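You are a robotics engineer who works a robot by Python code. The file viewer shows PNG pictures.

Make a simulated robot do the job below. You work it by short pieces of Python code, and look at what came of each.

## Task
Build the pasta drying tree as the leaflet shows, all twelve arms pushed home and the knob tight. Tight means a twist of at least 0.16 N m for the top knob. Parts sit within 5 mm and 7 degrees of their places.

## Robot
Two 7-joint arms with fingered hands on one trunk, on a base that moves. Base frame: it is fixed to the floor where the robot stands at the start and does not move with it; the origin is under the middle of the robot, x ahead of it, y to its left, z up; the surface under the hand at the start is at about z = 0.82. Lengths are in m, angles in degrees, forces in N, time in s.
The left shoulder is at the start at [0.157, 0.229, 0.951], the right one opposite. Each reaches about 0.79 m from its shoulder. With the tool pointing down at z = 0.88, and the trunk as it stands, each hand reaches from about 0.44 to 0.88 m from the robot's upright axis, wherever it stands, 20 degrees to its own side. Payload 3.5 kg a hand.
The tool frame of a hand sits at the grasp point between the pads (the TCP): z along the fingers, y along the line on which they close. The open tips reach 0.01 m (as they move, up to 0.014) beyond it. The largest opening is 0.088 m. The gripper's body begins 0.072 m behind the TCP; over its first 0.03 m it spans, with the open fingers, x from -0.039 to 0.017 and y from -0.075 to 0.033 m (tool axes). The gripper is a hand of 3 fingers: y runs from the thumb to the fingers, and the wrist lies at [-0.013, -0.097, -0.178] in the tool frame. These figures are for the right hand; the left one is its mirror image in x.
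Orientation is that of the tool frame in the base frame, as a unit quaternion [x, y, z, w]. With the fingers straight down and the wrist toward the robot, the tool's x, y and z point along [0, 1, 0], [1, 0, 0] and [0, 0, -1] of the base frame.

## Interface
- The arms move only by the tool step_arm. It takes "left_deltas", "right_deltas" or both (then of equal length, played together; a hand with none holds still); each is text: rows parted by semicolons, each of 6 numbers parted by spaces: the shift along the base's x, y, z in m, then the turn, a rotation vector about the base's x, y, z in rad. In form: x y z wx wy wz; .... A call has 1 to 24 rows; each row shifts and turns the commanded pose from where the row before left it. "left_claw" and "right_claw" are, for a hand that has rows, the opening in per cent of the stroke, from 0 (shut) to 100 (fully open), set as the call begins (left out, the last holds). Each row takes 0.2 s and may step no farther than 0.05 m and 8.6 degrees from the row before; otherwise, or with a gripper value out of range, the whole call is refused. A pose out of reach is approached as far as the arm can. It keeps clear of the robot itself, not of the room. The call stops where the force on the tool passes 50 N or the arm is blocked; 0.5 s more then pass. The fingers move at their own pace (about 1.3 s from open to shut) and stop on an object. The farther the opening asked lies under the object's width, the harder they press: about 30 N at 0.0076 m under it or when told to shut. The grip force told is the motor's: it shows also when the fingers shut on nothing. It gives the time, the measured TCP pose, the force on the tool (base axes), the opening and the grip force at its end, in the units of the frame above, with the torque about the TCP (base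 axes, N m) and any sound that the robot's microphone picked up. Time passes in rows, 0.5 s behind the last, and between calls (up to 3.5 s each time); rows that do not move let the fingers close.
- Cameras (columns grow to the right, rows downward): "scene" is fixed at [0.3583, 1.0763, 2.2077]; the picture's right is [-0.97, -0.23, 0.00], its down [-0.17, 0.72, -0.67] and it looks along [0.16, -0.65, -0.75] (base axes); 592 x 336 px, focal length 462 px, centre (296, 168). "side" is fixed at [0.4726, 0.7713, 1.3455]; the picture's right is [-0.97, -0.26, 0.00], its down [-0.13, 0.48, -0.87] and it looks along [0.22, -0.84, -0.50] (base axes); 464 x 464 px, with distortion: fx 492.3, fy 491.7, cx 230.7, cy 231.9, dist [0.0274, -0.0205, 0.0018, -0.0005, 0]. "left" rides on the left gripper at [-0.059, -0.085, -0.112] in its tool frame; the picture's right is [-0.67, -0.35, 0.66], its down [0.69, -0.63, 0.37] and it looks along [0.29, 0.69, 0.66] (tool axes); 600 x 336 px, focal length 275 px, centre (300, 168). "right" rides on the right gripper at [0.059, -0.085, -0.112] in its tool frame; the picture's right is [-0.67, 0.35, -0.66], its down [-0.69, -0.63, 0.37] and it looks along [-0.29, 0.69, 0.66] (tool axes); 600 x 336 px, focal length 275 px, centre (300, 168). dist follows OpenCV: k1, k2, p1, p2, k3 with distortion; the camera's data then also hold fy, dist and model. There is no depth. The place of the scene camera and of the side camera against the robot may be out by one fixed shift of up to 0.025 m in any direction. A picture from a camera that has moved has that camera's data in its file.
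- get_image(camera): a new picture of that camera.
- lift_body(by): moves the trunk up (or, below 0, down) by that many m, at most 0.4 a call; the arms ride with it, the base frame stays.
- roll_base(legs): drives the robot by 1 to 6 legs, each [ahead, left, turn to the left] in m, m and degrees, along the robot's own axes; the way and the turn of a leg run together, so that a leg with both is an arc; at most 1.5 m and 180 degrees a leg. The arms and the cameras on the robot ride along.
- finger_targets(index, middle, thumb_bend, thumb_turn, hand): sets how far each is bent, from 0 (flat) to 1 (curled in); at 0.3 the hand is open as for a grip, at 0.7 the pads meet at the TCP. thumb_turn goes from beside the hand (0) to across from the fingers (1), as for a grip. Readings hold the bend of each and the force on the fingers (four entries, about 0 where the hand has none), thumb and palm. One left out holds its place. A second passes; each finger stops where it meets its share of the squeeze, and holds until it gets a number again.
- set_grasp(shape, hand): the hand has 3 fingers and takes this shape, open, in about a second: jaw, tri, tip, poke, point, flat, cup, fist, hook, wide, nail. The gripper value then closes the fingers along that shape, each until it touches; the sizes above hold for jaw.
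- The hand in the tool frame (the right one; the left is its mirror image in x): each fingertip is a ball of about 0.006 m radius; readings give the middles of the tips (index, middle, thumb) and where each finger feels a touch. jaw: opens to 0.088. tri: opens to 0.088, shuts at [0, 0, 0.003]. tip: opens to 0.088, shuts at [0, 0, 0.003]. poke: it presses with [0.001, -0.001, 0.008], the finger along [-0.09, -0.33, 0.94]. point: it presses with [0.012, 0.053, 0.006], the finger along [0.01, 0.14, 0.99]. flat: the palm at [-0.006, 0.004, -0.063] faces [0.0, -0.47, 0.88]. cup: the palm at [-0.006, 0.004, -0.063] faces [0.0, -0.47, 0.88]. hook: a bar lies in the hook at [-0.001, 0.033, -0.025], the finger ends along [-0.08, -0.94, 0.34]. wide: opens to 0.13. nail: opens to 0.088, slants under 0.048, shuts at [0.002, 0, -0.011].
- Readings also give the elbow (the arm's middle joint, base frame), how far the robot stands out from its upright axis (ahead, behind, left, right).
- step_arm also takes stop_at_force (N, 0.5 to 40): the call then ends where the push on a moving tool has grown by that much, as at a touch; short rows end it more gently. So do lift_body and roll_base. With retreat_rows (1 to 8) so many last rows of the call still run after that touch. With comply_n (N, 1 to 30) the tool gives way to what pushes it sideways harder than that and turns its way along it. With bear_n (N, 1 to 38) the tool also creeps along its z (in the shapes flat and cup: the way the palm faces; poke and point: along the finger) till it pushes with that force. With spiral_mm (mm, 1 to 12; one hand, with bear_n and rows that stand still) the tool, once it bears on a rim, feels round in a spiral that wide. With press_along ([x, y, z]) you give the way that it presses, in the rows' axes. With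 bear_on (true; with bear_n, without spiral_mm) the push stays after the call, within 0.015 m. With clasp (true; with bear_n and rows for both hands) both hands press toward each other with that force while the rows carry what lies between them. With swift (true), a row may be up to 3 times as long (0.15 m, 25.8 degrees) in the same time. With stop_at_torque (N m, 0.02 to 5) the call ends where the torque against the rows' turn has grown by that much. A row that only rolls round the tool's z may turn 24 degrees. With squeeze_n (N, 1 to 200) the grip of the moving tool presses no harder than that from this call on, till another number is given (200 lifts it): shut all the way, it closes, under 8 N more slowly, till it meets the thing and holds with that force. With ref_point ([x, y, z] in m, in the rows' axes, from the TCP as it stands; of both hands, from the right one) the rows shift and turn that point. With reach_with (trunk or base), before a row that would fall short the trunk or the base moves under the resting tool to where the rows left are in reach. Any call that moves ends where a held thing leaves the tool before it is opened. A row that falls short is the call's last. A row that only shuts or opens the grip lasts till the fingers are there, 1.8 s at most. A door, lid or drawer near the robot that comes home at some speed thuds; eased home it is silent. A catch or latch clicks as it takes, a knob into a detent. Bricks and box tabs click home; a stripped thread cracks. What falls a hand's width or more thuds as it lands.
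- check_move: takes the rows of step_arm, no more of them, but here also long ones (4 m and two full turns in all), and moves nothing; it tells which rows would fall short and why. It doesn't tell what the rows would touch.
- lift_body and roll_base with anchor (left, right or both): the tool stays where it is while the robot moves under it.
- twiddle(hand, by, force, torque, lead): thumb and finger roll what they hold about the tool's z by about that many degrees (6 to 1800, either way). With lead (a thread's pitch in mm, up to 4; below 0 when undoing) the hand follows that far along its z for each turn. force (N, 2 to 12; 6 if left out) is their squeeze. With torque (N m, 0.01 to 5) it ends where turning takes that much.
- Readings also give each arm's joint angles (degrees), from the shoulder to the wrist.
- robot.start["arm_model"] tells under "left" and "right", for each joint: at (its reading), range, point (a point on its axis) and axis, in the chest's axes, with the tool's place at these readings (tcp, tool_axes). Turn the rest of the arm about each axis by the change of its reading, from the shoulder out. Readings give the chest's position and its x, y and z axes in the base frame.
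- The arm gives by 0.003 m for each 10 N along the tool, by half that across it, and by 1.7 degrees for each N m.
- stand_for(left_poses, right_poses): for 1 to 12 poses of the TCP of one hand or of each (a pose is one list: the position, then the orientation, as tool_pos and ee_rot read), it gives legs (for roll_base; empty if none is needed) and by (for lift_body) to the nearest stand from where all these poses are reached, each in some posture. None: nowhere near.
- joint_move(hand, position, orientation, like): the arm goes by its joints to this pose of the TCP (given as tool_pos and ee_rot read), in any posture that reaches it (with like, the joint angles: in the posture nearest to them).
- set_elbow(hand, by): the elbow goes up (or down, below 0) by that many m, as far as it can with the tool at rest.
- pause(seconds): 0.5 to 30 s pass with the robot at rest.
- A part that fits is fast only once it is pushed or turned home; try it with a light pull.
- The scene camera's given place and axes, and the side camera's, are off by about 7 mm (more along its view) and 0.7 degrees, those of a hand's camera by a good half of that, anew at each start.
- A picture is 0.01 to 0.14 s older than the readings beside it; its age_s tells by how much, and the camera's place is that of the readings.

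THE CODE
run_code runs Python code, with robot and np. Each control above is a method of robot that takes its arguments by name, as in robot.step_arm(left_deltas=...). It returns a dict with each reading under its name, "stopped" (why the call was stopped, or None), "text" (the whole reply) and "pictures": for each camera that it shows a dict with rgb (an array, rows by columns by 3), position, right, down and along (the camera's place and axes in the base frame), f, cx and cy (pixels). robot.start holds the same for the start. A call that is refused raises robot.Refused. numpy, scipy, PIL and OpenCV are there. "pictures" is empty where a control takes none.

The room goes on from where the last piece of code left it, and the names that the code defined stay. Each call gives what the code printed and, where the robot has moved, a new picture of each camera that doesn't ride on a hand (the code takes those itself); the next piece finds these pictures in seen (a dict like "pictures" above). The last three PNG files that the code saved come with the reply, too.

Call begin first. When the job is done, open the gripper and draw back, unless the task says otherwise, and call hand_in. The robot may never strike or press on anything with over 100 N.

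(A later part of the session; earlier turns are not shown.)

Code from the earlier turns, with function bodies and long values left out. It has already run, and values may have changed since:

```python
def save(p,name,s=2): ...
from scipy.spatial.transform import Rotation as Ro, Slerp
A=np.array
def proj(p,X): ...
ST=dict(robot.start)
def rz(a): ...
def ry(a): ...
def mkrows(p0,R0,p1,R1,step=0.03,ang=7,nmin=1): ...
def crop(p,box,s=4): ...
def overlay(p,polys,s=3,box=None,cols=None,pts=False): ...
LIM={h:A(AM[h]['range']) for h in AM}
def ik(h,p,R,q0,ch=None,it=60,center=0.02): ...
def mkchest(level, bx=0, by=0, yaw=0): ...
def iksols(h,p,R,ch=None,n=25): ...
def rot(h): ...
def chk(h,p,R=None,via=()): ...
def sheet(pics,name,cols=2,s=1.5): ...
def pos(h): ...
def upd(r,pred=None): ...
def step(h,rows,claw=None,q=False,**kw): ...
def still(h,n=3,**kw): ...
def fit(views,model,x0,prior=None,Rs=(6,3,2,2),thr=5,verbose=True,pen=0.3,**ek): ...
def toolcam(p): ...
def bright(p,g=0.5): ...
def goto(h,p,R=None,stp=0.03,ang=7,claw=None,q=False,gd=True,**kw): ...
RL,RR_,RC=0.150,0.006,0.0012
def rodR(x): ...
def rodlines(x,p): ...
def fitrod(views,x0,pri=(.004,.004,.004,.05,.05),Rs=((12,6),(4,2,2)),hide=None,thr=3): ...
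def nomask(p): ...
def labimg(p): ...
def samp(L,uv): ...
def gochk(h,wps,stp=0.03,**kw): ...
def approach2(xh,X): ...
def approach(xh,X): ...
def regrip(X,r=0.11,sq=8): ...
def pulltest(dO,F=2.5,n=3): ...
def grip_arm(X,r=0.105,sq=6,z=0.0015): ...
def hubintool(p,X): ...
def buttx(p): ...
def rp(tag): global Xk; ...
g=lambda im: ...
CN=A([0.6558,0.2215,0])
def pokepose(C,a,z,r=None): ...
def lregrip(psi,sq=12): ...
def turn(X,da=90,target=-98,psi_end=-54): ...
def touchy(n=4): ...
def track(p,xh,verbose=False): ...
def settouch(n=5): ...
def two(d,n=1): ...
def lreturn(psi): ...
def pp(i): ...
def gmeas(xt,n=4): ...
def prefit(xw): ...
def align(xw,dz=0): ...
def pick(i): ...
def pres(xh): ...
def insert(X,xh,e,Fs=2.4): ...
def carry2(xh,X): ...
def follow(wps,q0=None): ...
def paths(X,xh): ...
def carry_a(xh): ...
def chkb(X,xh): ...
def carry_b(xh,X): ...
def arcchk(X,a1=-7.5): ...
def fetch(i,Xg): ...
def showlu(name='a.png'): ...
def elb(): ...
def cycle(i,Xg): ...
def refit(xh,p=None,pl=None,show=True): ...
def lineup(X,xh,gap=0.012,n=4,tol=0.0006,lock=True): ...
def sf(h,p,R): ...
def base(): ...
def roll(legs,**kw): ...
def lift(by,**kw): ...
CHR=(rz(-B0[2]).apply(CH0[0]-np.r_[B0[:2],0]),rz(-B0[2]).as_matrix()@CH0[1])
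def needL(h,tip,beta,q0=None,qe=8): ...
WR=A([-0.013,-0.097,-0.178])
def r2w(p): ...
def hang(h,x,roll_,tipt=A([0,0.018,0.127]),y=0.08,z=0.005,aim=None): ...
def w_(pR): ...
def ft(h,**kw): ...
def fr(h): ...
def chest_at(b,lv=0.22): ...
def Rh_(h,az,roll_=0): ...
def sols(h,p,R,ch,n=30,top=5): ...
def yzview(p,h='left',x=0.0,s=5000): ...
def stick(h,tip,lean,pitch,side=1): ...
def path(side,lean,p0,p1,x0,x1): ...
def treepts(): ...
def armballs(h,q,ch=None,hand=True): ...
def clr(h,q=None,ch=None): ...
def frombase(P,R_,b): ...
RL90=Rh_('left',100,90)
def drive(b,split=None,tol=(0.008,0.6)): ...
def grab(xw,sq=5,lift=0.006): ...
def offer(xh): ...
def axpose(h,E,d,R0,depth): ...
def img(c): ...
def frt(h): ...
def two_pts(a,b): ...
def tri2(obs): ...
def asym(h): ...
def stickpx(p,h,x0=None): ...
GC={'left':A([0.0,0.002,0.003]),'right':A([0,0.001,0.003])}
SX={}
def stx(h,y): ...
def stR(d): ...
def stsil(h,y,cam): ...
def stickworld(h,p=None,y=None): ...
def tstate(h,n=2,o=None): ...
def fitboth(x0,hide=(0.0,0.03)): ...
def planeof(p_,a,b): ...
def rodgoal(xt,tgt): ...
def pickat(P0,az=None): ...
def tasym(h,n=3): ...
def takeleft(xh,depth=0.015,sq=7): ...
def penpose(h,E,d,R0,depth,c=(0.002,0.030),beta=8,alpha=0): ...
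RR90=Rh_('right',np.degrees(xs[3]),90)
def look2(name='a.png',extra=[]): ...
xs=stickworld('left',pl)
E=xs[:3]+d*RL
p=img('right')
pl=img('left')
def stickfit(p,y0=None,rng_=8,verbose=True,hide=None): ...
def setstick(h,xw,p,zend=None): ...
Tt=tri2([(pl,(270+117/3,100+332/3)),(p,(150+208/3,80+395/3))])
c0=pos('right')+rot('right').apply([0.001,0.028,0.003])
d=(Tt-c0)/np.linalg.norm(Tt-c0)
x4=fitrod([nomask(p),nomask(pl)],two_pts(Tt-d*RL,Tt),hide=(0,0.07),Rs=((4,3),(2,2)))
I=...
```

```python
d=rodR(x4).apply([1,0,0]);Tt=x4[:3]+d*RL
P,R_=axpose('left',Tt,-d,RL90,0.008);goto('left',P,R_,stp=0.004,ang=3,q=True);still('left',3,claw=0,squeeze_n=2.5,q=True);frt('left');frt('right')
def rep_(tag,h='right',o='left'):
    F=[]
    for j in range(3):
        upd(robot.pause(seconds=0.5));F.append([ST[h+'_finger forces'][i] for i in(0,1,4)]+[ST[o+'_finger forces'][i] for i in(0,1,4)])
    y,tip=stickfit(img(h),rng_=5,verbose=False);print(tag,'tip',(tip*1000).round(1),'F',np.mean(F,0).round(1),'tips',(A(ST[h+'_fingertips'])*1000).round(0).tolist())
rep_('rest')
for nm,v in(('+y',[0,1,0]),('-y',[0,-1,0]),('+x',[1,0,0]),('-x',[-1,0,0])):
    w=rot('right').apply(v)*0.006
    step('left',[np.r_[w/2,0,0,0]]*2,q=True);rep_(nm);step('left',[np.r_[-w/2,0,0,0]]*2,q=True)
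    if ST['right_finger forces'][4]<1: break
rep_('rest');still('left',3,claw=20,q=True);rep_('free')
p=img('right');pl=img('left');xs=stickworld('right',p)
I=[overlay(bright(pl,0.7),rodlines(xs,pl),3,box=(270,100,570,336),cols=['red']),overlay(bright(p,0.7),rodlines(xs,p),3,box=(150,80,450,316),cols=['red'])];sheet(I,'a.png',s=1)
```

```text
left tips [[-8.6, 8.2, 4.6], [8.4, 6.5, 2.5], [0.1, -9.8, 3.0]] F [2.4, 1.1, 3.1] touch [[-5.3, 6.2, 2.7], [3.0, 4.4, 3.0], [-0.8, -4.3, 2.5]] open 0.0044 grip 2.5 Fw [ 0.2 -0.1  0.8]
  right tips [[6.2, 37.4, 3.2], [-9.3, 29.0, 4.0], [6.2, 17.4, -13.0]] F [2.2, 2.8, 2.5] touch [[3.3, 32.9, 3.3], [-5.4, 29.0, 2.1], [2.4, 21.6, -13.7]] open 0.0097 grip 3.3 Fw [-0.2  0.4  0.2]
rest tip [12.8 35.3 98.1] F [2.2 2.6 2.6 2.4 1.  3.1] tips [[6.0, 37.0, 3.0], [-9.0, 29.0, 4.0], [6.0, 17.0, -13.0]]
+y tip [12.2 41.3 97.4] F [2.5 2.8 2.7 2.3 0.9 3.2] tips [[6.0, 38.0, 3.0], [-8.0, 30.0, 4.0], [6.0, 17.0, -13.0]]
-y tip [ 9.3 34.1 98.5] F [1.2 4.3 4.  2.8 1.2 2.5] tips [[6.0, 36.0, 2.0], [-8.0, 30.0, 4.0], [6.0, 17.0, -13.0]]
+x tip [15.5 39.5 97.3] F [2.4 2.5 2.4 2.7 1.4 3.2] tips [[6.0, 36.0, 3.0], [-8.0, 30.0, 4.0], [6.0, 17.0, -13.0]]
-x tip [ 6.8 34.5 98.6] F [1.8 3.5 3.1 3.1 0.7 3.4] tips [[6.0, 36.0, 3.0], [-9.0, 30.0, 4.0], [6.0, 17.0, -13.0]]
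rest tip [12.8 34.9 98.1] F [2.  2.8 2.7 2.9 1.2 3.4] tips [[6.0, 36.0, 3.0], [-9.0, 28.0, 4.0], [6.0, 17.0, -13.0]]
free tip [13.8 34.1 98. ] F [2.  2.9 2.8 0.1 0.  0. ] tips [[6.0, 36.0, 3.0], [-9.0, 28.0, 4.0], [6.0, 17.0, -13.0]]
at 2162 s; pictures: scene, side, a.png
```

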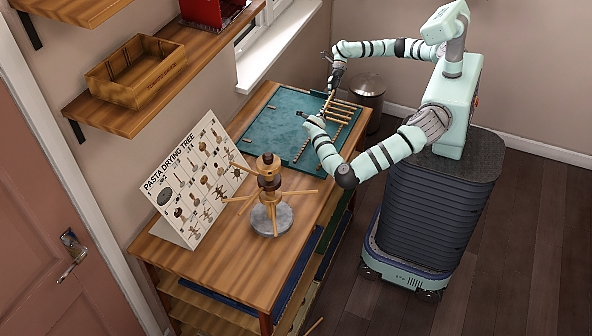

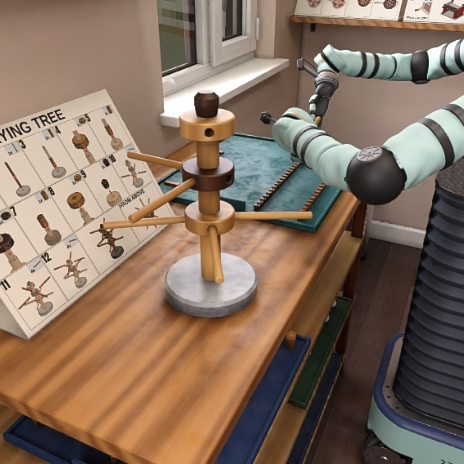

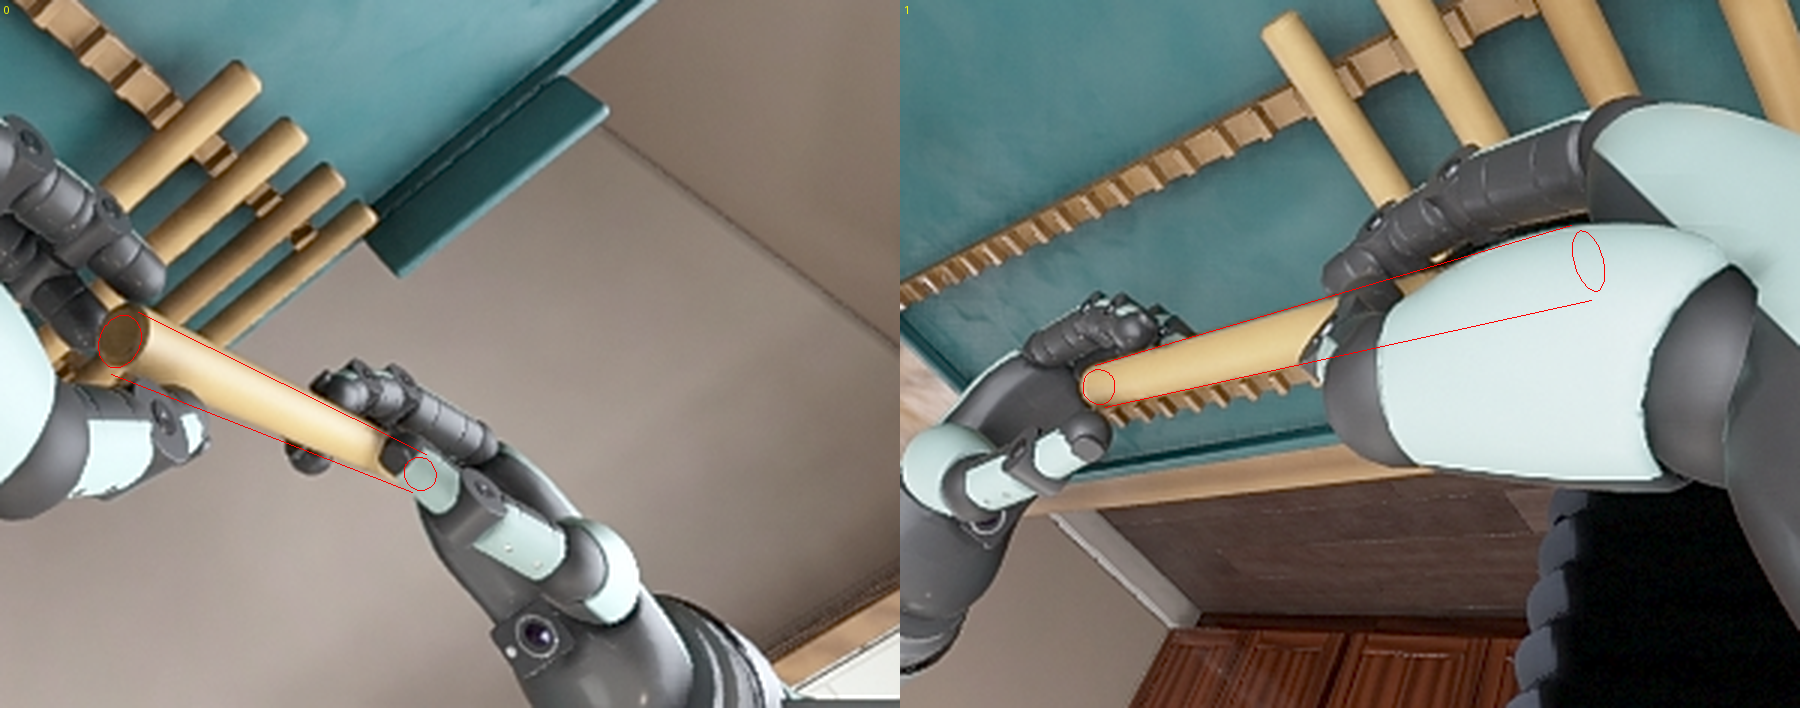

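```python
TIPT=A([0.0138,0.034,0.098])
def hang2(h,tip,roll_,tipt,pitch=0,aim=(0.185,0.24,0.887),ref=None):
    s=1 if h=='left' else -1;tip=A(tip,float);d=(tip if ref is None else A(ref))-A(aim)*[1,s,1];d/=np.linalg.norm(d)
    w=tipt-WR*[-s,1,1];w/=np.linalg.norm(w);R_=ry(-pitch)*Ro.align_vectors([d,rz(s*roll_).apply([1,0,0])],[w,[0,1,0]],weights=[np.inf,1])[0];return tip-R_.apply(tipt),R_
for x in(0.30,0.32,0.34,0.36):
    for z in(0.004,-0.004):
        P,R_=hang2('right',[x,-0.081,z],0,TIPT);S=iksols('right',P,R_,CHR,12);print(x,z,P.round(3),len(S),(S[0][1].round() if S else ''))
def pathtest(roll_,p1,x0,x1):
    ref=[x0,-0.081,0.004];W=[]
    for z,lv in [(0.004,0),(0.015,0),(0.03,0),(0.06,0),(0.1,0),(0.15,0),(0.2,0),(0.27,0.07),(0.35,0.15),(0.42,0.22),(0.5,0.22),(0.58,0.22),(0.66,0.3),(0.74,0.38),(0.8,0.44),(0.9,0.44)]:
        f=z/0.9;W.append((hang2('right',[x0+(x1-x0)*f,-0.081,z],roll_,TIPT,p1*f,ref=ref),CHR if lv==0 else mkchest(lv)))
    res_=[]
    for m,q,el in iksols('right',*W[0][0],W[0][1],24):
        if any(np.abs(q-r_[1][0]).max()<20 for r_ in res_): continue
        Q=[q];ok=True;mm=99
        for (pR,ch),(pR0,ch0) in zip(W[1:],W[:-1]):
            for t in(0.34,0.67,1):
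                q,e,m_=ik('right',pR0[0]+(pR[0]-pR0[0])*t,pR[1],q,(ch0[0]+(ch[0]-ch0[0])*t,Ro.from_matrix(ch0[1]+(ch[1]-ch0[1])*t).as_matrix()),center=0.005);ok&=e<1e-3
            Q.append(q);mm=min(mm,np.delete(np.minimum(q-LIM['right'][:,0],LIM['right'][:,1]-q),3).min())
        res_.append((mm if ok else -1,Q))
    res_.sort(key=lambda a:-a[0]);print(roll_,p1,x0,x1,len(res_))
    for mm,Q in res_[:3]: print('   ',round(mm),'maxstep',np.abs(np.diff(Q,axis=0)).max().round(),Q[0].round(),Q[4].round(),Q[11].round(),Q[-1].round())
for a in[(0,0,0.33,0.45),(0,25,0.33,0.55),(-30,25,0.33,0.55)]: pathtest(*a)
```

```text
0.3 0.004 [ 0.298 -0.104  0.106] 10 [ 35.   7. -61.  32. -26. -24. 105.]
0.3 -0.004 [ 0.298 -0.104  0.098] 9 [  47.    4. -111.   22.   -9.  -25.  144.]
0.32 0.004 [ 0.316 -0.104  0.106] 10 [ 46.   8. -97.  29. -12. -28. 134.]
0.32 -0.004 [ 0.316 -0.104  0.098] 11 [ 42. -11.  72.  12. -66.   8.   0.]
0.34 0.004 [ 0.334 -0.104  0.106] 9 [ 41.   5. -66.  24. -31. -21. 117.]
0.34 -0.004 [ 0.334 -0.104  0.098] 0 
0.36 0.004 [ 0.351 -0.104  0.106] 8 [ 44. -11.  64.  12. -52.   7.  -5.]
0.36 -0.004 [ 0.352 -0.104  0.098] 0 
0 0 0.33 0.45 11
    35 maxstep 20.0 [ 44.   7. -87.  27. -18. -25. 128.] [ 42.  30. -78.  77.   6. -55. 111.] [ 47.  42. -73. 105.  51. -79. 101.] [ 56.  43. -70.  99.  74. -82.  94.]
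    26 maxstep 20.0 [ 33.  -1. -25.  26. -47. -14.  85.] [ 19.  15. -38.  76.  -1. -48.  67.] [ 21.  23. -37. 103.  43. -95.  74.] [  33.   24.  -36.   98.   64. -109.   81.]
    20 maxstep 23.0 [ 32.  -6.  -0.  26. -53.  -9.  62.] [ 15.   8. -27.  76.  -2. -45.  52.] [ 17.  16. -30. 103.  39. -97.  67.] [  30.   19.  -30.   98.   61. -113.   77.]
0 25 0.33 0.55 10
    35 maxstep 20.0 [  49.    7. -108.   26.   -8.  -28.  142.] [ 47.  30. -88.  76.   4. -56. 123.] [ 46.  41. -77. 103.  28. -74. 109.] [ 51.  41. -73.  98.  36. -71. 103.]
    35 maxstep 20.0 [ 43.   7. -81.  26. -21. -25. 125.] [ 38.  29. -74.  76.   1. -54. 109.] [ 38.  39. -67. 103.  27. -75. 101.] [ 45.  38. -65.  98.  35. -73.  96.]
    29 maxstep 20.0 [ 35.   2. -41.  26. -41. -18.  97.] [ 23.  19. -47.  76.  -5. -47.  79.] [ 22.  28. -46. 102.  22. -76.  79.] [ 31.  29. -45.  98.  31. -78.  78.]
-30 25 0.33 0.55 11
    35 maxstep 20.0 [ 42.   7. -78.  27. -38. -19. 104.] [ 41.  29. -78.  76.  -4. -47.  83.] [ 44.  41. -75. 103.  24. -66.  76.] [ 51.  41. -73.  98.  33. -63.  71.]
    34 maxstep 20.0 [  52.    5. -123.   26.  -17.  -26.  135.] [  55.   30. -101.   76.   -0.  -52.  107.] [ 57.  42. -91. 103.  24. -64.  91.] [ 62.  43. -88.  99.  32. -60.  83.]
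    30 maxstep 21.0 [ 35.   2. -38.  26. -51. -10.  71.] [ 27.  23. -54.  76.  -5. -42.  55.] [ 28.  33. -54. 102.  24. -68.  55.] [ 37.  34. -54.  98.  33. -68.  53.]
at 2162 s; pictures: none, as the robot has not moved
```

```python
xs=stickworld('right');d=rodR(xs).apply([1,0,0]);Tt=xs[:3]+d*RL
P,R_=axpose('left',Tt,-d,RL90,0.010);goto('left',P,R_,stp=0.004,ang=3,q=True);still('left',3,claw=0,squeeze_n=6,q=True);frt('left')
step('left',[np.r_[d*0.0023,0,0,0]]*4+[np.zeros(6)]*2,q=True);frt('left');frt('right')
still('left',3,claw=24,q=True);upd(robot.pause(seconds=1));frt('right')
p=img('right');pl=img('left');SX['right'][2]-=8;stickfit(p,rng_=4)
x4=fitrod([nomask(p),nomask(pl)],stickworld('right',p),hide=(0,0.065),Rs=((5,3),(2,2)));setstick('right',x4,p)
I=[overlay(bright(pl,0.7),rodlines(x4,pl),3,box=(270,100,570,336),cols=['red']),overlay(bright(p,0.7),rodlines(x4,p),3,box=(150,80,450,316),cols=['red'])];sheet(I,'a.png',s=1)
```

```text
left tips [[-7.2, 7.2, 4.1], [7.6, 8.6, 2.7], [-0.9, -9.2, 2.9]] F [3.3, 3.9, 6.4] touch [[-4.3, 5.4, 4.8], [5.3, 5.9, 4.5], [0.2, -4.1, 2.9]] open 0.0038 grip 6.2 Fw [0.2 0.4 0. ]
  left tips [[-7.2, 7.2, 4.1], [7.1, 9.3, 4.0], [-0.9, -9.2, 2.9]] F [3.2, 3.6, 5.9] touch [[-4.2, 4.6, 3.4], [4.8, 5.9, 3.4], [0.5, -3.6, 2.8]] open 0.0033 grip 6.6 Fw [-0.6 -3.1  0.5]
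  right tips [[6.2, 36.4, 2.7], [-9.8, 29.6, 4.1], [6.2, 17.4, -13.0]] F [2.0, 2.5, 2.2] touch [[4.0, 32.9, 3.8], [-4.5, 29.1, 3.4], [3.5, 21.2, -12.9]] open 0.0099 grip 3.3 Fw [ 0.1  2.3 -0.1]
  right tips [[6.2, 36.4, 2.7], [-9.7, 29.2, 3.7], [6.1, 19.1, -13.7]] F [2.0, 2.6, 2.3] touch [[4.1, 33.0, 3.8], [-5.9, 28.9, 2.0], [2.2, 22.3, -9.8]] open 0.0099 grip 3.7 Fw [0.4 0.1 0.3]
  stick right tilt x,y 10.3 3.1 tip [ 20.5  32.8 105.2] score 10.1
  stick right grip [ 5.2 23.   3. ] tilt,overlap [ 8.7  5.3 47.6] tip [ 20.6  32.4 103.8] wrist->tip 0.3119
at 2168 s; pictures: scene, side, a.png
```

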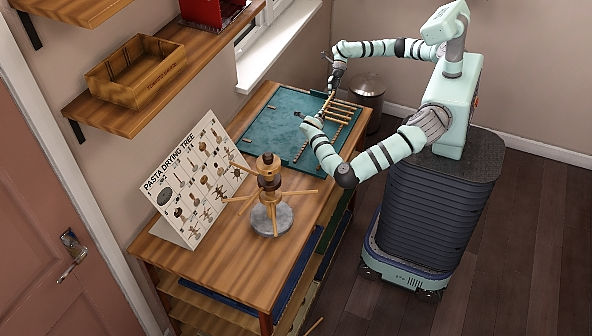

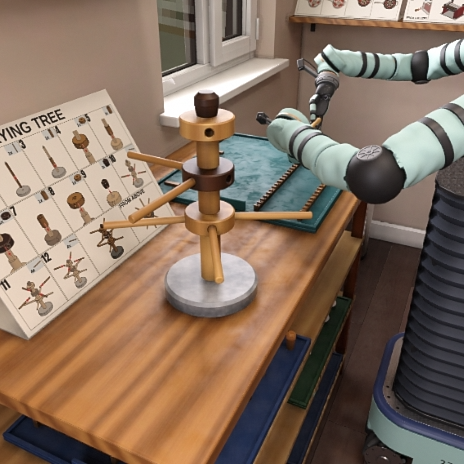

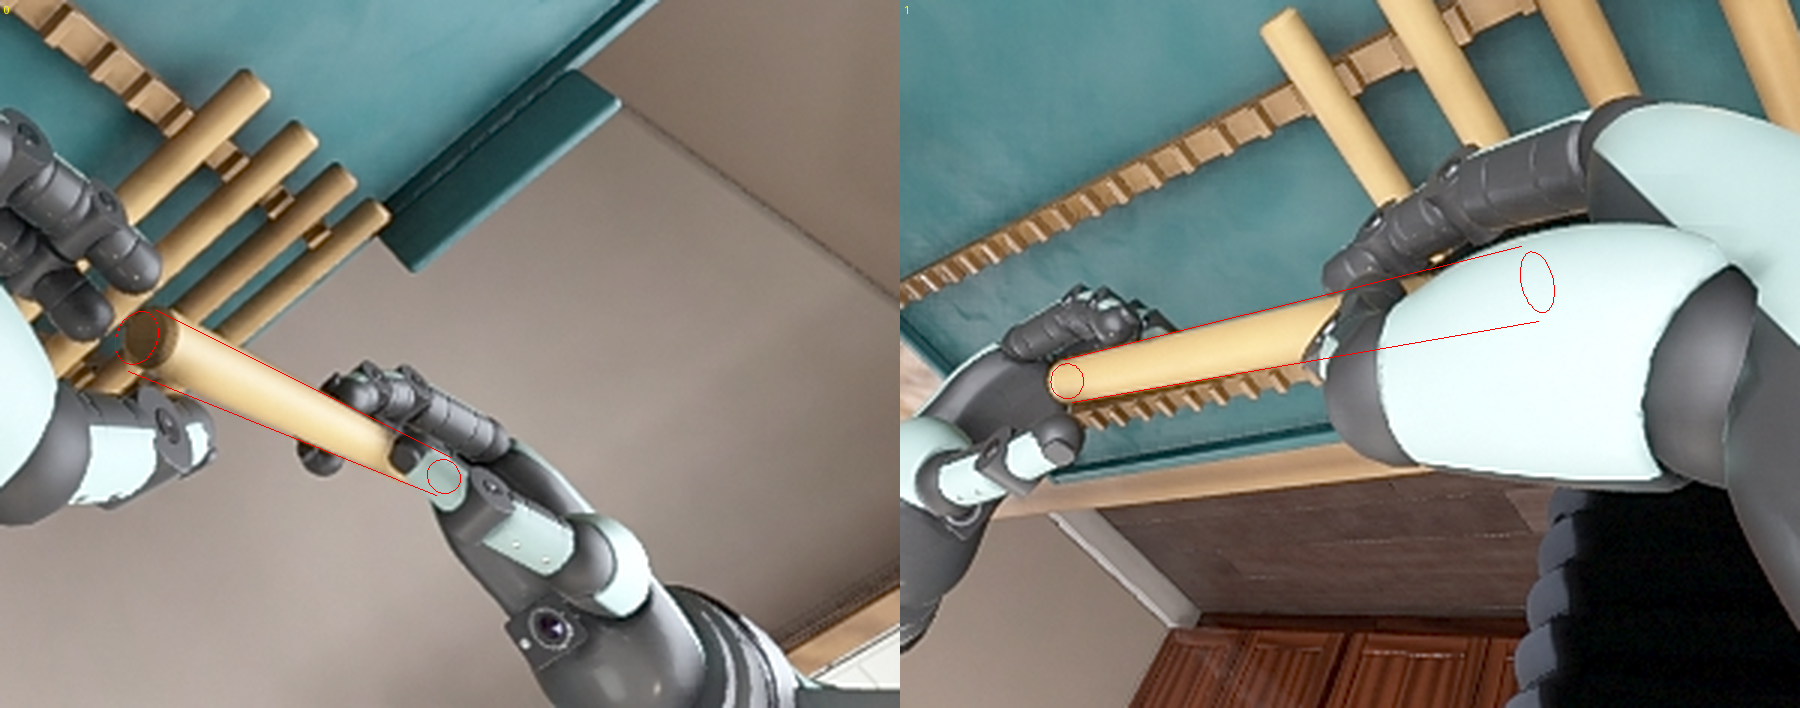

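```python
GC['right']=A([0.0007,0.0275,0.003]);SX['right'][2]=49;stickfit(img('right'),rng_=4)
gochk('left',[(pos('left')-rot('left').apply([0,0,0.05]),rot('left')),(A([0.64,-0.17,1.06]),RL90)],stp=0.025)
gochk('right',[(pos('right')+[-0.04,-0.06,0.09],rot('right'))],stp=0.025)
drive([-0.15,-0.36,0],tol=(0.02,1))
BW=A([0.16,0.25,0]);RL82=Rh_('left',82,90);E82=np.r_[CN[:2],1.031]+rz(82).apply([0.167,0,0]);d82=-rz(82).apply([1,0,0])
P,R_=penpose('left',E82,d82,RL82,-0.07,c=(-0.0025,0.029),beta=6,alpha=-3);print(P);P,R_=frombase(P,R_,BW);gochk('left',[(P,R_)]);print(A(ST['left_joint angles']).round(),clr('left',None,chest_at(BW)))
P,R_=frombase([0.52,-0.12,1.05],rot('right'),BW);gochk('right',[(P,R_)]);print(A(ST['right_joint angles']).round(),clr('right',None,chest_at(BW)));frt('right');stickfit(img('right'),rng_=4)
```

```text
stick right tilt x,y 11.7 2.2 tip [ 21.2  31.2 101.8] score 10.0
base [-0.162 -0.363 -0.1  ]  []
[0.6874 0.4626 1.0595]
[  64.   66.  -44.   75.  -74.  104. -113.] (np.float64(0.108), np.float64(0.155))
right hand would fall short: row 2 (row 2: joint 5 at its end (1 is at the shoulder); short by 0.12 m and 0.0 degrees; another posture of the arm reaches the last pose; with reach_with the robot looks for a place from which the rows are in reach)
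Traceback (most recent call last):
  File "code271", line 7, in <module>
    P,R_=frombase([0.52,-0.12,1.05],rot('right'),BW);gochk('right',[(P,R_)]);print(A(ST['right_joint angles']).round(),clr('right',None,chest_at(BW)));frt('right');stickfit(img('right'),rng_=4)
                                                     ~~~~~^^^^^^^^^^^^^^^^^^
  File "code164", line 3, in gochk
    if 'every row' not in t_: print(t_);raise Stop('reach')
                                        ^^^^^^^^^^^^^^^^^^^
Stop: reach
at 2178 s; pictures: scene, side
```

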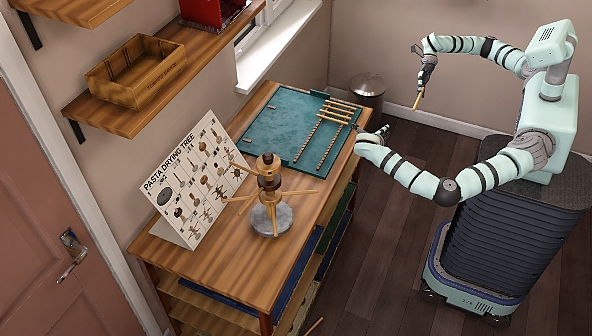

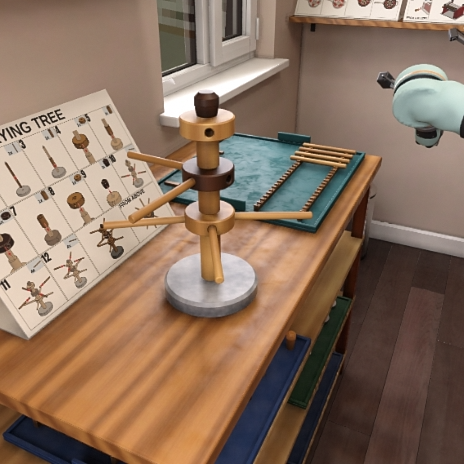

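```python
def tipt(h): b,d=stx(h,SX[h]);return b+d*RL
P,R_=w_(hang2('right',[0.42,-0.32,0.93],0,tipt('right'),10,ref=[0.33,-0.081,0.004]));t_=chk('right',P,R_);print(t_)
if 'every row' in t_:
    goto('right',P,R_,stp=0.02,ang=5);frt('right');stickfit(img('right'),rng_=4);print(clr('right',None,chest_at(BW)))
```

```text
every row is in reach
right t=2184 pos [ 0.2359 -0.7119  1.0324] ypr [2.8 5.2 2.8] F [ 0.1  0.3 -0.1] T [ 0.06  0.01 -0.03] open 0.0099 grip 3.0 q [11, 81, 18, 130, 111, -103, 72] | stops so far: 1
   elbow [-0.056 -0.901  1.106] clear 0.459
  right tips [[6.2, 36.4, 2.7], [-9.7, 29.2, 3.7], [6.1, 19.1, -13.7]] F [1.6, 2.3, 2.2] touch [[4.3, 32.7, 3.1], [-3.6, 29.6, 1.9], [1.6, 21.6, -11.1]] open 0.0099 grip 3.0 Fw [ 0.1  0.3 -0.1]
  stick right tilt x,y 13.5 1.1 tip [ 24.3  29.3 101.2] score 10.1
(np.float64(0.235), np.float64(0.223))
at 2184 s; pictures: scene, side
```

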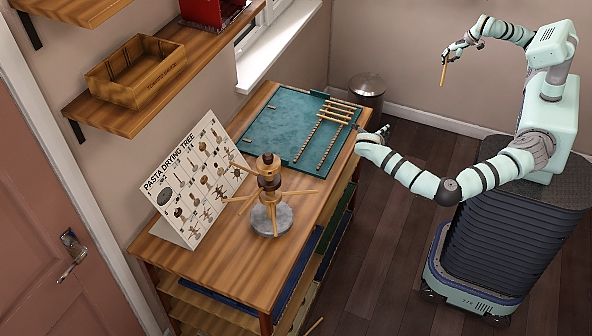

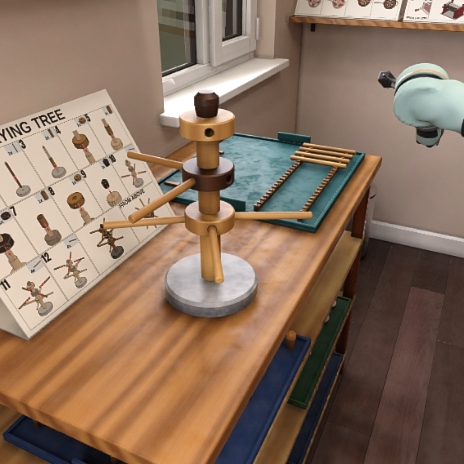

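```python
P,R_=w_(hang2('right',[0.60,0.04,0.90],0,tipt('right'),25,ref=[0.33,-0.081,0.004]))
r=step('right',mkrows(pos('right'),rot('right'),P,R_,0.045,7),q=True);print(r['stopped'],'short' in r['text']);frt('right')
roll([[0.27,0,0]]);frt('right');p=img('right');stickfit(p,rng_=7);xs=stickworld('right',p);print(xs,xs[:3]+rodR(xs).apply([RL,0,0]))
overlay(bright(p,0.7),rodlines(xs,p),3,box=(100,60,450,316),cols=['red']).save('a.png')
```

```text
None False
  right tips [[6.2, 36.4, 2.7], [-9.7, 29.2, 3.7], [5.9, 19.5, -15.3]] F [1.9, 2.5, 3.0] touch [[4.1, 33.1, 3.5], [-4.9, 28.8, 2.7], [1.5, 22.2, -9.7]] open 0.0099 grip 3.6 Fw [-0.8 -1.1  0.2]
base [ 0.113 -0.362 -0.2  ]  []
  right tips [[6.2, 36.4, 2.7], [-9.7, 29.2, 3.7], [5.9, 19.5, -15.3]] F [1.9, 2.4, 3.0] touch [[3.8, 33.7, 3.7], [-4.5, 29.2, 1.9], [2.0, 22.8, -10.2]] open 0.0099 grip 3.8 Fw [-0.  -0.5  0.2]
  stick right tilt x,y 15.1 0.7 tip [ 27.   28.7 100.5] score 10.1
[ 0.6846 -0.3686  1.0383  1.0484 -1.2184] [ 0.7105 -0.3238  0.8975]
at 2188 s; pictures: scene, side, a.png
```

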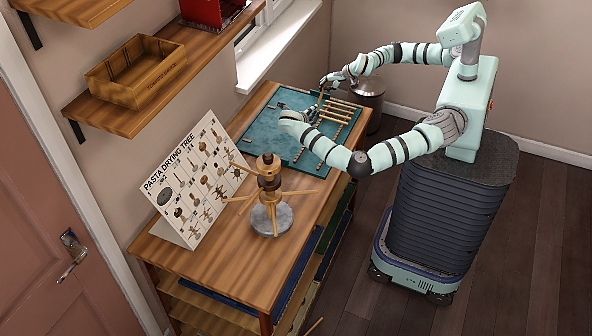

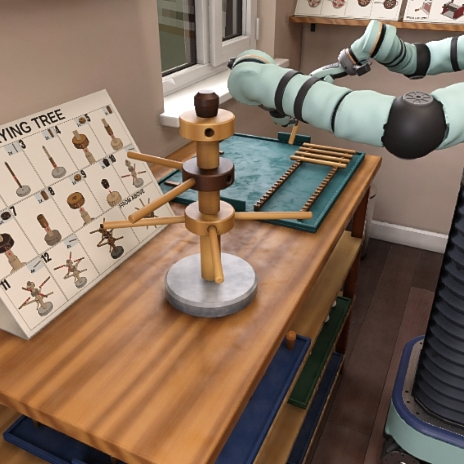

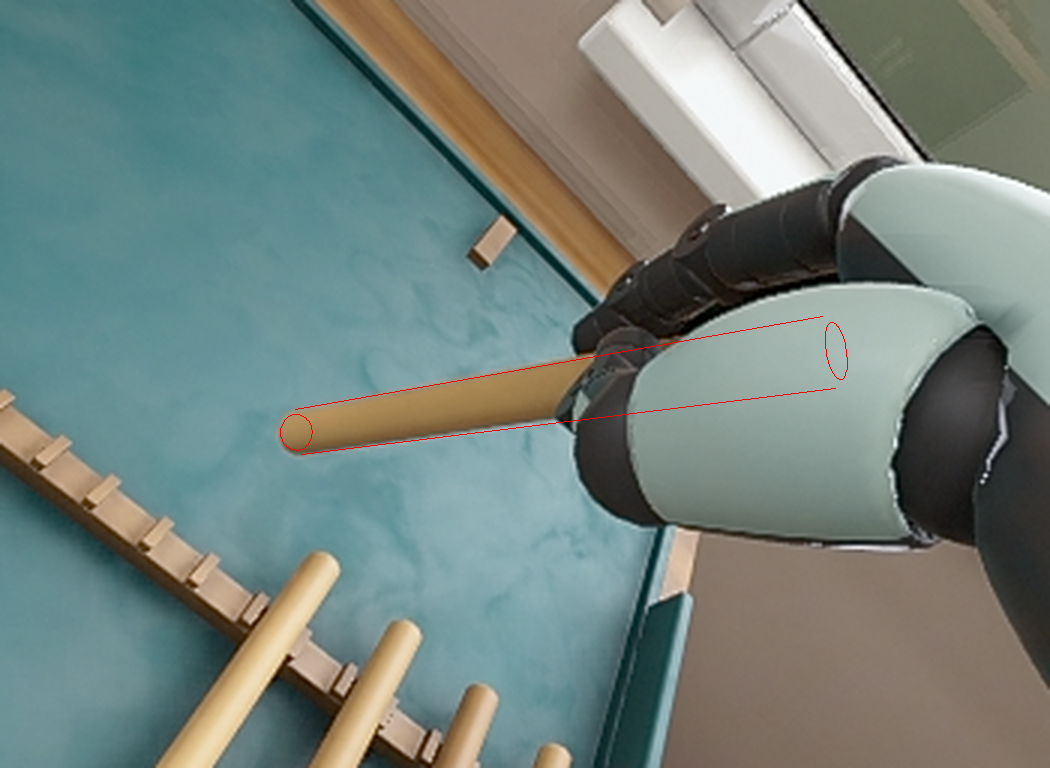

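```python
def settip(h,T,R_,**kw): return goto(h,A(T)-R_.apply(tipt(h)),R_,q=True,**kw)
def tipw(h): return pos(h)+rot(h).apply(tipt(h))
settip('right',[0.755,-0.325,0.842],rot('right'),stp=0.03)
r=step('right',[[0,0,-0.003,0,0,0]]*7,stop_at_force=1.6,q=True);print(r['stopped'],tipw('right'));frt('right')
p=img('right');stickfit(p,rng_=5);xs=stickworld('right',p);I0=overlay(bright(p,0.7),rodlines(xs,p),3,box=(150,80,450,316),cols=['red'])
ft('right',middle=0.63,thumb_bend=0.85);frt('right');p=img('right');stickfit(p,rng_=7);xs=stickworld('right',p)
I1=overlay(bright(p,0.7),rodlines(xs,p),3,box=(150,80,450,316),cols=['red']);sheet([I0,I1],'a.png',s=1);print(ST['right_bend'])
```

```text
right t=2191 pos [ 0.7089 -0.3576  0.9236] ypr [  2.  -10.2   1.8] F [-0.9  0.2 -0.3] T [0.01 0.02 0.02] open 0.0100 grip 3.1 q [71, 25, -55, 90, 53, -97, 98] STOPPED: stopped in row 6 (right hand): the force on the tool changed by as much as was asked; the commanded pose now lies on the row's line, as far along as the tool got | stops so far: 1
stopped in row 6 (right hand): the force on the tool changed by as much as was asked; the commanded pose now lies on the row's line, as far along as the tool got [ 0.7537 -0.3258  0.8307]
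  right tips [[6.2, 36.4, 2.7], [-9.7, 29.2, 3.7], [5.9, 19.5, -15.3]] F [1.4, 2.1, 2.1] touch [[4.2, 32.9, 4.4], [-3.6, 29.1, 0.9], [1.1, 22.7, -9.9]] open 0.0100 grip 3.1 Fw [-0.9  0.2 -0.3]
  stick right tilt x,y 18.9 -0.1 tip [33.3 27.4 98.6] score 10.1
  right tips [[6.2, 36.4, 2.7], [-10.7, 29.6, 2.6], [19.3, 14.2, -10.2]] F [0.1, 0.1, 0.0] touch None open 0.0149 grip 0.1 Fw [ 0.4  0.5 -0.2]
  stick right tilt x,y 20.7 -1.7 tip [36.4 24.7 97.4] score 3.1
[0.42, 0.49, 0.84, 0.89]
at 2193 s; pictures: scene, side, a.png
```

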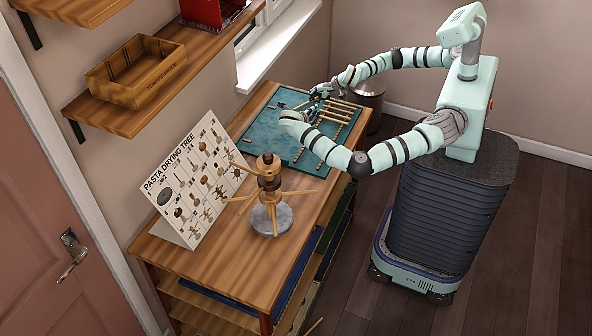

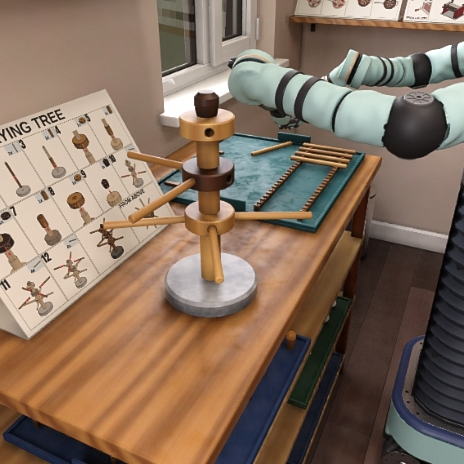

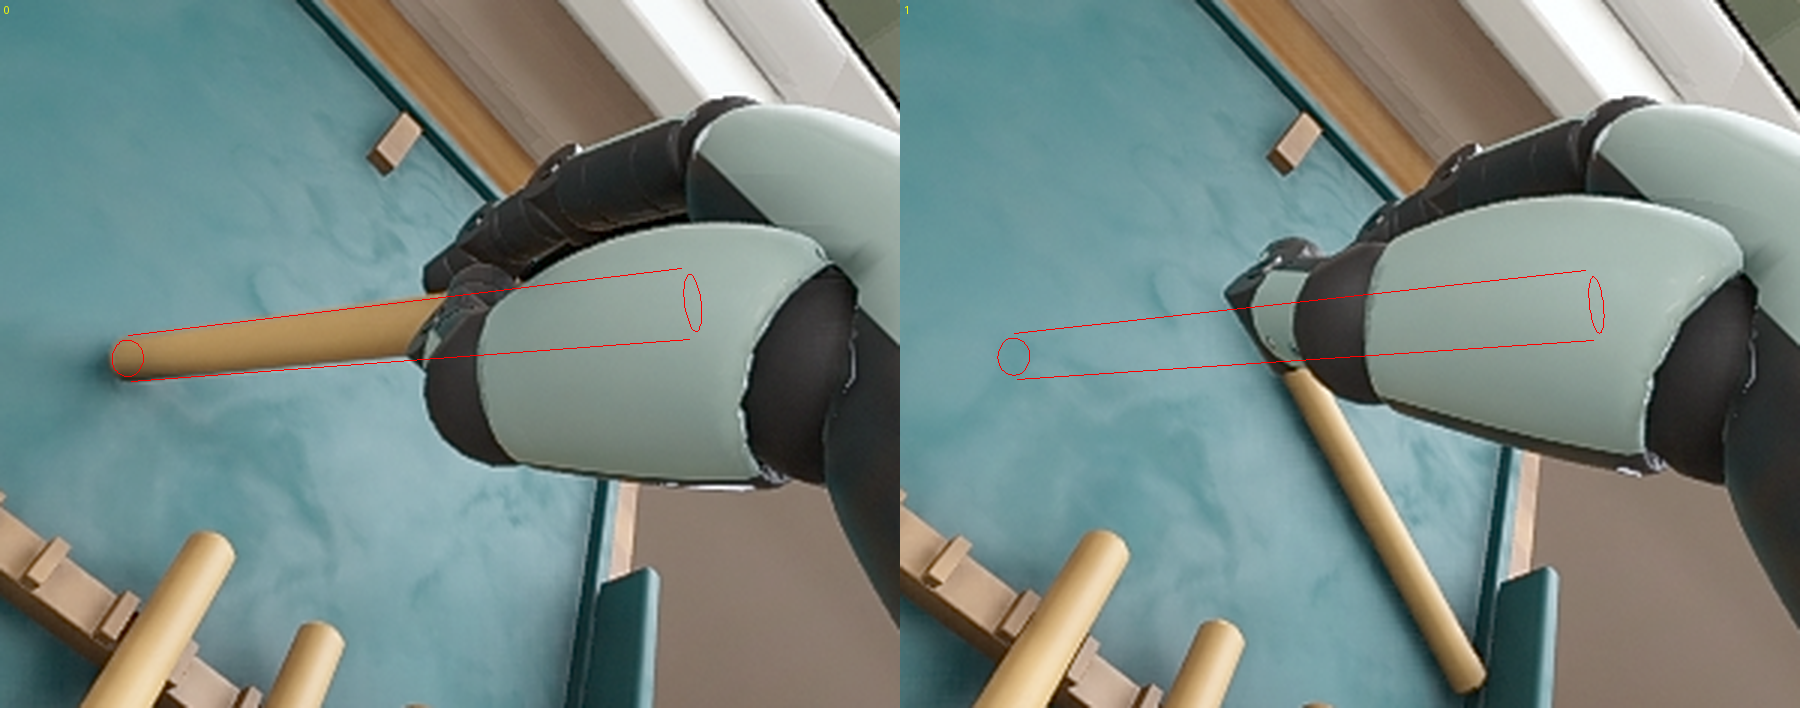

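```python
import inspect
names=[k for k,v in globals().items() if callable(v) and getattr(v,'__module__',None) in (None,'__main__') or (inspect.isfunction(v))]
out=[]
for k in names:
    v=globals()[k]
    try:
        out.append(k+str(inspect.signature(v)))
    except Exception as e:
        pass
print('; '.join(out))
```

```text
save(p, name, s=2); ray(p, u, v); onz(p, u, v, z); proj(p, X); tri(obs); upd(r, pred=None); pos(h); rot(h); Rm(x, y, z); rz(a); rx(a); ry(a); fmt(rows); mkrows(p0, R0, p1, R1, step=0.03, ang=7, nmin=1); brief(h, r=None); step(h, rows, claw=None, q=False, **kw); goto(h, p, R=None, stp=0.03, ang=7, claw=None, q=False, gd=True, **kw); chk(h, p, R=None, via=()); img(c); fakecam(h, p, R); rect(p, O, U, V, w, h); viewpose(h, T, R, dist, px=None); T(p); rodr(a, t); chest(); fk(h, q, ch=None, full=False); crop(p, box, s=4); overlay(p, polys, s=3, box=None, cols=None, pts=False); circ(c, r, n=(0, 0, 1), k=49); ik(h, p, R, q0, ch=None, it=60, center=0.02); mkchest(level, bx=0, by=0, yaw=0); iksols(h, p, R, ch=None, n=25); mir(q); onplane(p, u, v, X0, n); frc(h); trq(h); ypr(R); conv(raw, c); showsols(h, p, R, n=40, top=12); jmove(h, p, R, like=None); snap(h, lst); sheet(pics, name, cols=2, s=1.5); least_squares(fun, x0, jac='2-point', bounds=(-inf, inf), method='trf', ftol=1e-08, xtol=1e-08, gtol=1e-08, x_scale=None, loss='linear', f_scale=1.0, diff_step=None, tr_solver=None, tr_options=None, jac_sparsity=None, max_nfev=None, verbose=0, args=(), kwargs=None, callback=None, workers=None); map_coordinates(input, coordinates, output=None, order=3, mode='constant', cval=0.0, prefilter=True); gaussian_filter(input, sigma, order=0, output=None, mode='reflect', cval=0.0, truncate=4.0, *, radius=None, axes=None); tl(lst, i, x, y); cam2(p, c6); res(x); edges(p,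 P, Tn, R=3, sign=0, chan=None, thr=4, pen=0.0); square(c, a, w, k=5, f=0.7, Rr=None); sqpoly(c, a, w, Rr=None); sqmeas(); res2(x, M); pcam(p); handmask(c); res3(x, raw=False); o_(p, org, x, y, s=6.4); mpos(h); move(h, d, stp=0.03, **kw); still(h, n=3, **kw); fmean(h, t=0.6); shape(h, s); fit(views, model, x0, prior=None, Rs=(6, 3, 2, 2), thr=5, verbose=True, pen=0.3, **ek); sqm(z, w); postpt(s); pp(i); tips(h); boxlines(c, Rr, sz); toolcam(p); postpose(x, o0, Rp0); boxedges(o, Rr, p, w, L, zs, end=True); postlines(o, Rr, w=0.017); path(side, lean, p0, p1, x0, x1); watch(n, dt, x0=None); postend(p); track(p, xh, verbose=False); shiftcam(p, d); refcam(p, model, verbose=False, sig=0.001, Rs=(9, 4, 2, 2)); holem(p); postmodel(x, p); carry(h, o, Rr, o1, R1, stp=0.01, ang=3, **kw); inhull(p, pts3, P, m=2.5); measpost(show=True); trypost(); bright(p, g=0.5); tubeedges(o, Rr, r, H, campos, ch=0.001, parts='sqtb', nz=8, z0=0.1, z1=0.9); tubelines(o, Rr, r, H); handpts(h, kind='jaw'); lookposes(h, Tg, az, el, dist, px, rolls=range(0, 360, 20)); R45(yaw, t=45); fingermask(p, h, grow=0.0); postR(x); posttop_edges(c, zs, top=True); toplines(x, L=0.277); fitpost(views, x0, zmax=0.2, verbose=True); masked(p); partR(x); fitpart(views, n, x0, pri=(0.004, 0.004, 0.004, 0.05, 0.05, 5), shift=None, Rs=(7, 4, 2, 2), verbose=True); partlines(n, x); tray_x(n); elbow(h); armclear(h); guard(h, need=0.075); fing(h); x2pose(x); pose2x(o, Rr); sethold(h, x); heldx(h); handfor(o, Rr); wrap90(a); measpart(n, show=True); alignto(dz, stp=0.005); postref(p, n, x0, top); enter(n, depth=0.008, F=3); slide(n, zrest); release(h, claw, back=0.07); approach(xh, X); grasp(n, pre, sq=12, lift=0.04); tocarry(n, via=((0.78, -0.1, 1.04),)); tubesil(r, H, c, ch=0.0013, N=72); silpts(n, x, p); dots(p, PP, s, box, lines=());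 _img(c); lathe(prof, N=60); lathesel(prof, c, N=60); latheedges(prof, sel); mkprof(y); fitknob(views, x0, pri=(0.003, 0.003, 0.003, 0.1, 0.1), shift=None, Rs=(8, 4, 2)); knoblines(x); P7(p, R); maskout(p, pts, m=3); tipmask(p, h); studtip(); showknob(pl, pr); knobsel(prof, c); measknob(); turnrows(h, c, ang, n=None, dz=0); knobaxis(h='right'); gapview(); gapmeas(pl=None); stroke(y0=90, y1=-10, tq=0.1, F=2, sq=16, n=24); tmean(h, n=6); mg(h, p, R, ch, n=8); rodR(x); rodsil(cl, s0=0.0, s1=0.15, L=0.15); fitrod(views, x0, pri=(0.004, 0.004, 0.004, 0.05, 0.05), Rs=((12, 6), (4, 2, 2)), hide=None, thr=3); rodlines(x, p); rodpos(i); pickpose(i, dz=0); inhand(p=None, x0=None, verbose=True, yc=None, wide=True, butt=True); hpose(S, az, gap, xh, el=0); rodworld(xh, p=None); socklines(S, az); hubcurves(cl, g=None, socks=(0,)); hubR(x); hublines(x, p, socks=(0,)); c2pt(C); fithub(views, x0, pri=(0.004, 0.004, 0.002, 5, 0.01, 0.01), Rs=(6, 3, 2, 1.5), socks=(0,), verbose=False); sock(x); gripr(sq=4); lineup(X, xh, gap=0.012, n=4, tol=0.0006, lock=True); showlu(name='a.png'); over(xr, dz=0); intool(xw, p); gpt(xh); rodq(x, q); held(sq=4); grab(xw, sq=5, lift=0.006); endres(x, p); nomask(p); showih(name='a.png'); buttscan(q, x, lo=-0.016, hi=0.014); labimg(p); samp(L, uv); mkx(xt, yc, z, az, el); sidescore(q, L, x, ss=None, w=0.0006); endscan(q, L, x, butt, lo, hi); leftplane(pl, xw, ss); twoview(xh); showtv(name='b.png'); depth(); rep(tag=''); buttpx(p=None); armfit(pl, X, socks=()); regist(a, b, box); rep2(); hubctr(); lturnrows(c0, c1, ang, n); lhub(pl, x0, socks=(0,)); pokepose(C, a, z, r=None); rowsof(poses); both(lrows, rrows, **kw); armaz(p, X); lctr(); syncturn(a0, a1, z, CN, stage=15, lag=0); unpoke(a, z, CN); gochk(h, wps, stp=0.03, **kw); pick(i); present(xh); heard(); insert(X,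 xh, e, Fs=2.4); press(X, F=12, r0=0.1923); hubscore(p, L, X, P, T); findhub(p, X, socks=(0,), du=0.006, da=9); approach2(xh, X); regrip(X, r=0.11, sq=8); pulltest(dO, F=2.5, n=3); grip_arm(X, r=0.105, sq=6, z=0.0015); hubintool(p, X); buttx(p); rp(tag); clr(h, q=None, ch=None); g(im); lregrip(psi, sq=12); turn(X, da=90, target=-98, psi_end=-54); cycle(i, Xg); touchy(n=4); settouch(n=5); two(d, n=1); lreturn(psi); gmeas(xt, n=4); prefit(xw); align(xw, dz=0); pres(xh); carry2(xh, X); paths(X, xh); follow(wps, q0=None); carry_a(xh); chkb(X, xh); carry_b(xh, X); arcchk(X, a1=-7.5); fetch(i, Xg); elb(); refit(xh, p=None, pl=None, show=True); minimize(fun, x0, args=(), method=None, jac=None, hess=None, hessp=None, bounds=None, constraints=(), tol=None, callback=None, options=None); sf(h, p, R); base(); roll(legs, **kw); lift(by, **kw); needL(h, tip, beta, q0=None, qe=8); r2w(p); hang(h, x, roll_, tipt=array([0.   , 0.018, 0.127]), y=0.08, z=0.005, aim=None); w_(pR); ft(h, **kw); fr(h); chest_at(b, lv=0.22); Rh_(h, az, roll_=0); sols(h, p, R, ch, n=30, top=5); yzview(p, h='left', x=0.0, s=5000); stick(h, tip, lean, pitch, side=1); treepts(); armballs(h, q, ch=None, hand=True); frombase(P, R_, b); drive(b, split=None, tol=(0.008, 0.6)); offer(xh); axpose(h, E, d, R0, depth); _img0(c); frt(h); two_pts(a, b); tri2(obs); asym(h); stickpx(p, h, x0=None); stx(h, y); stR(d); stsil(h, y, cam); stickfit(p, y0=None, rng_=8, verbose=True, hide=None); stickworld(h, p=None, y=None); tstate(h, n=2, o=None); fitboth(x0, hide=(0.0, 0.03)); planeof(p_, a, b); rodgoal(xt, tgt); pickat(P0, az=None); tasym(h, n=3); takeleft(xh, depth=0.015, sq=7); penpose(h, E, d, R0, depth, c=(0.002, 0.03), beta=8, alpha=0); look2(name='a.png', extra=[]); setstick(h, xw, p, zend=None); rep_(tag, h='right', o='left');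 hang2(h, tip, roll_, tipt, pitch=0, aim=(0.185, 0.24, 0.887), ref=None); pathtest(roll_, p1, x0, x1); tipt(h); settip(h, T, R_, **kw); tipw(h)
at 2193 s; pictures: none, as the robot has not moved
```

```python
pr=img('right'); pl=img('left'); ps=img('side'); pc=img('scene')
sheet([pr,pl],'a.png',cols=2,s=1.5)
save(ps,'b.png',2); save(pc,'c.png',3)
print(base(), pos('right'), pos('left'))
```

```text
[ 0.1132 -0.3616 -0.2   ] [ 0.7088 -0.3576  0.9236] [ 0.6424 -0.1538  1.0597]
at 2193 s; pictures: a.png, b.png, c.png
```

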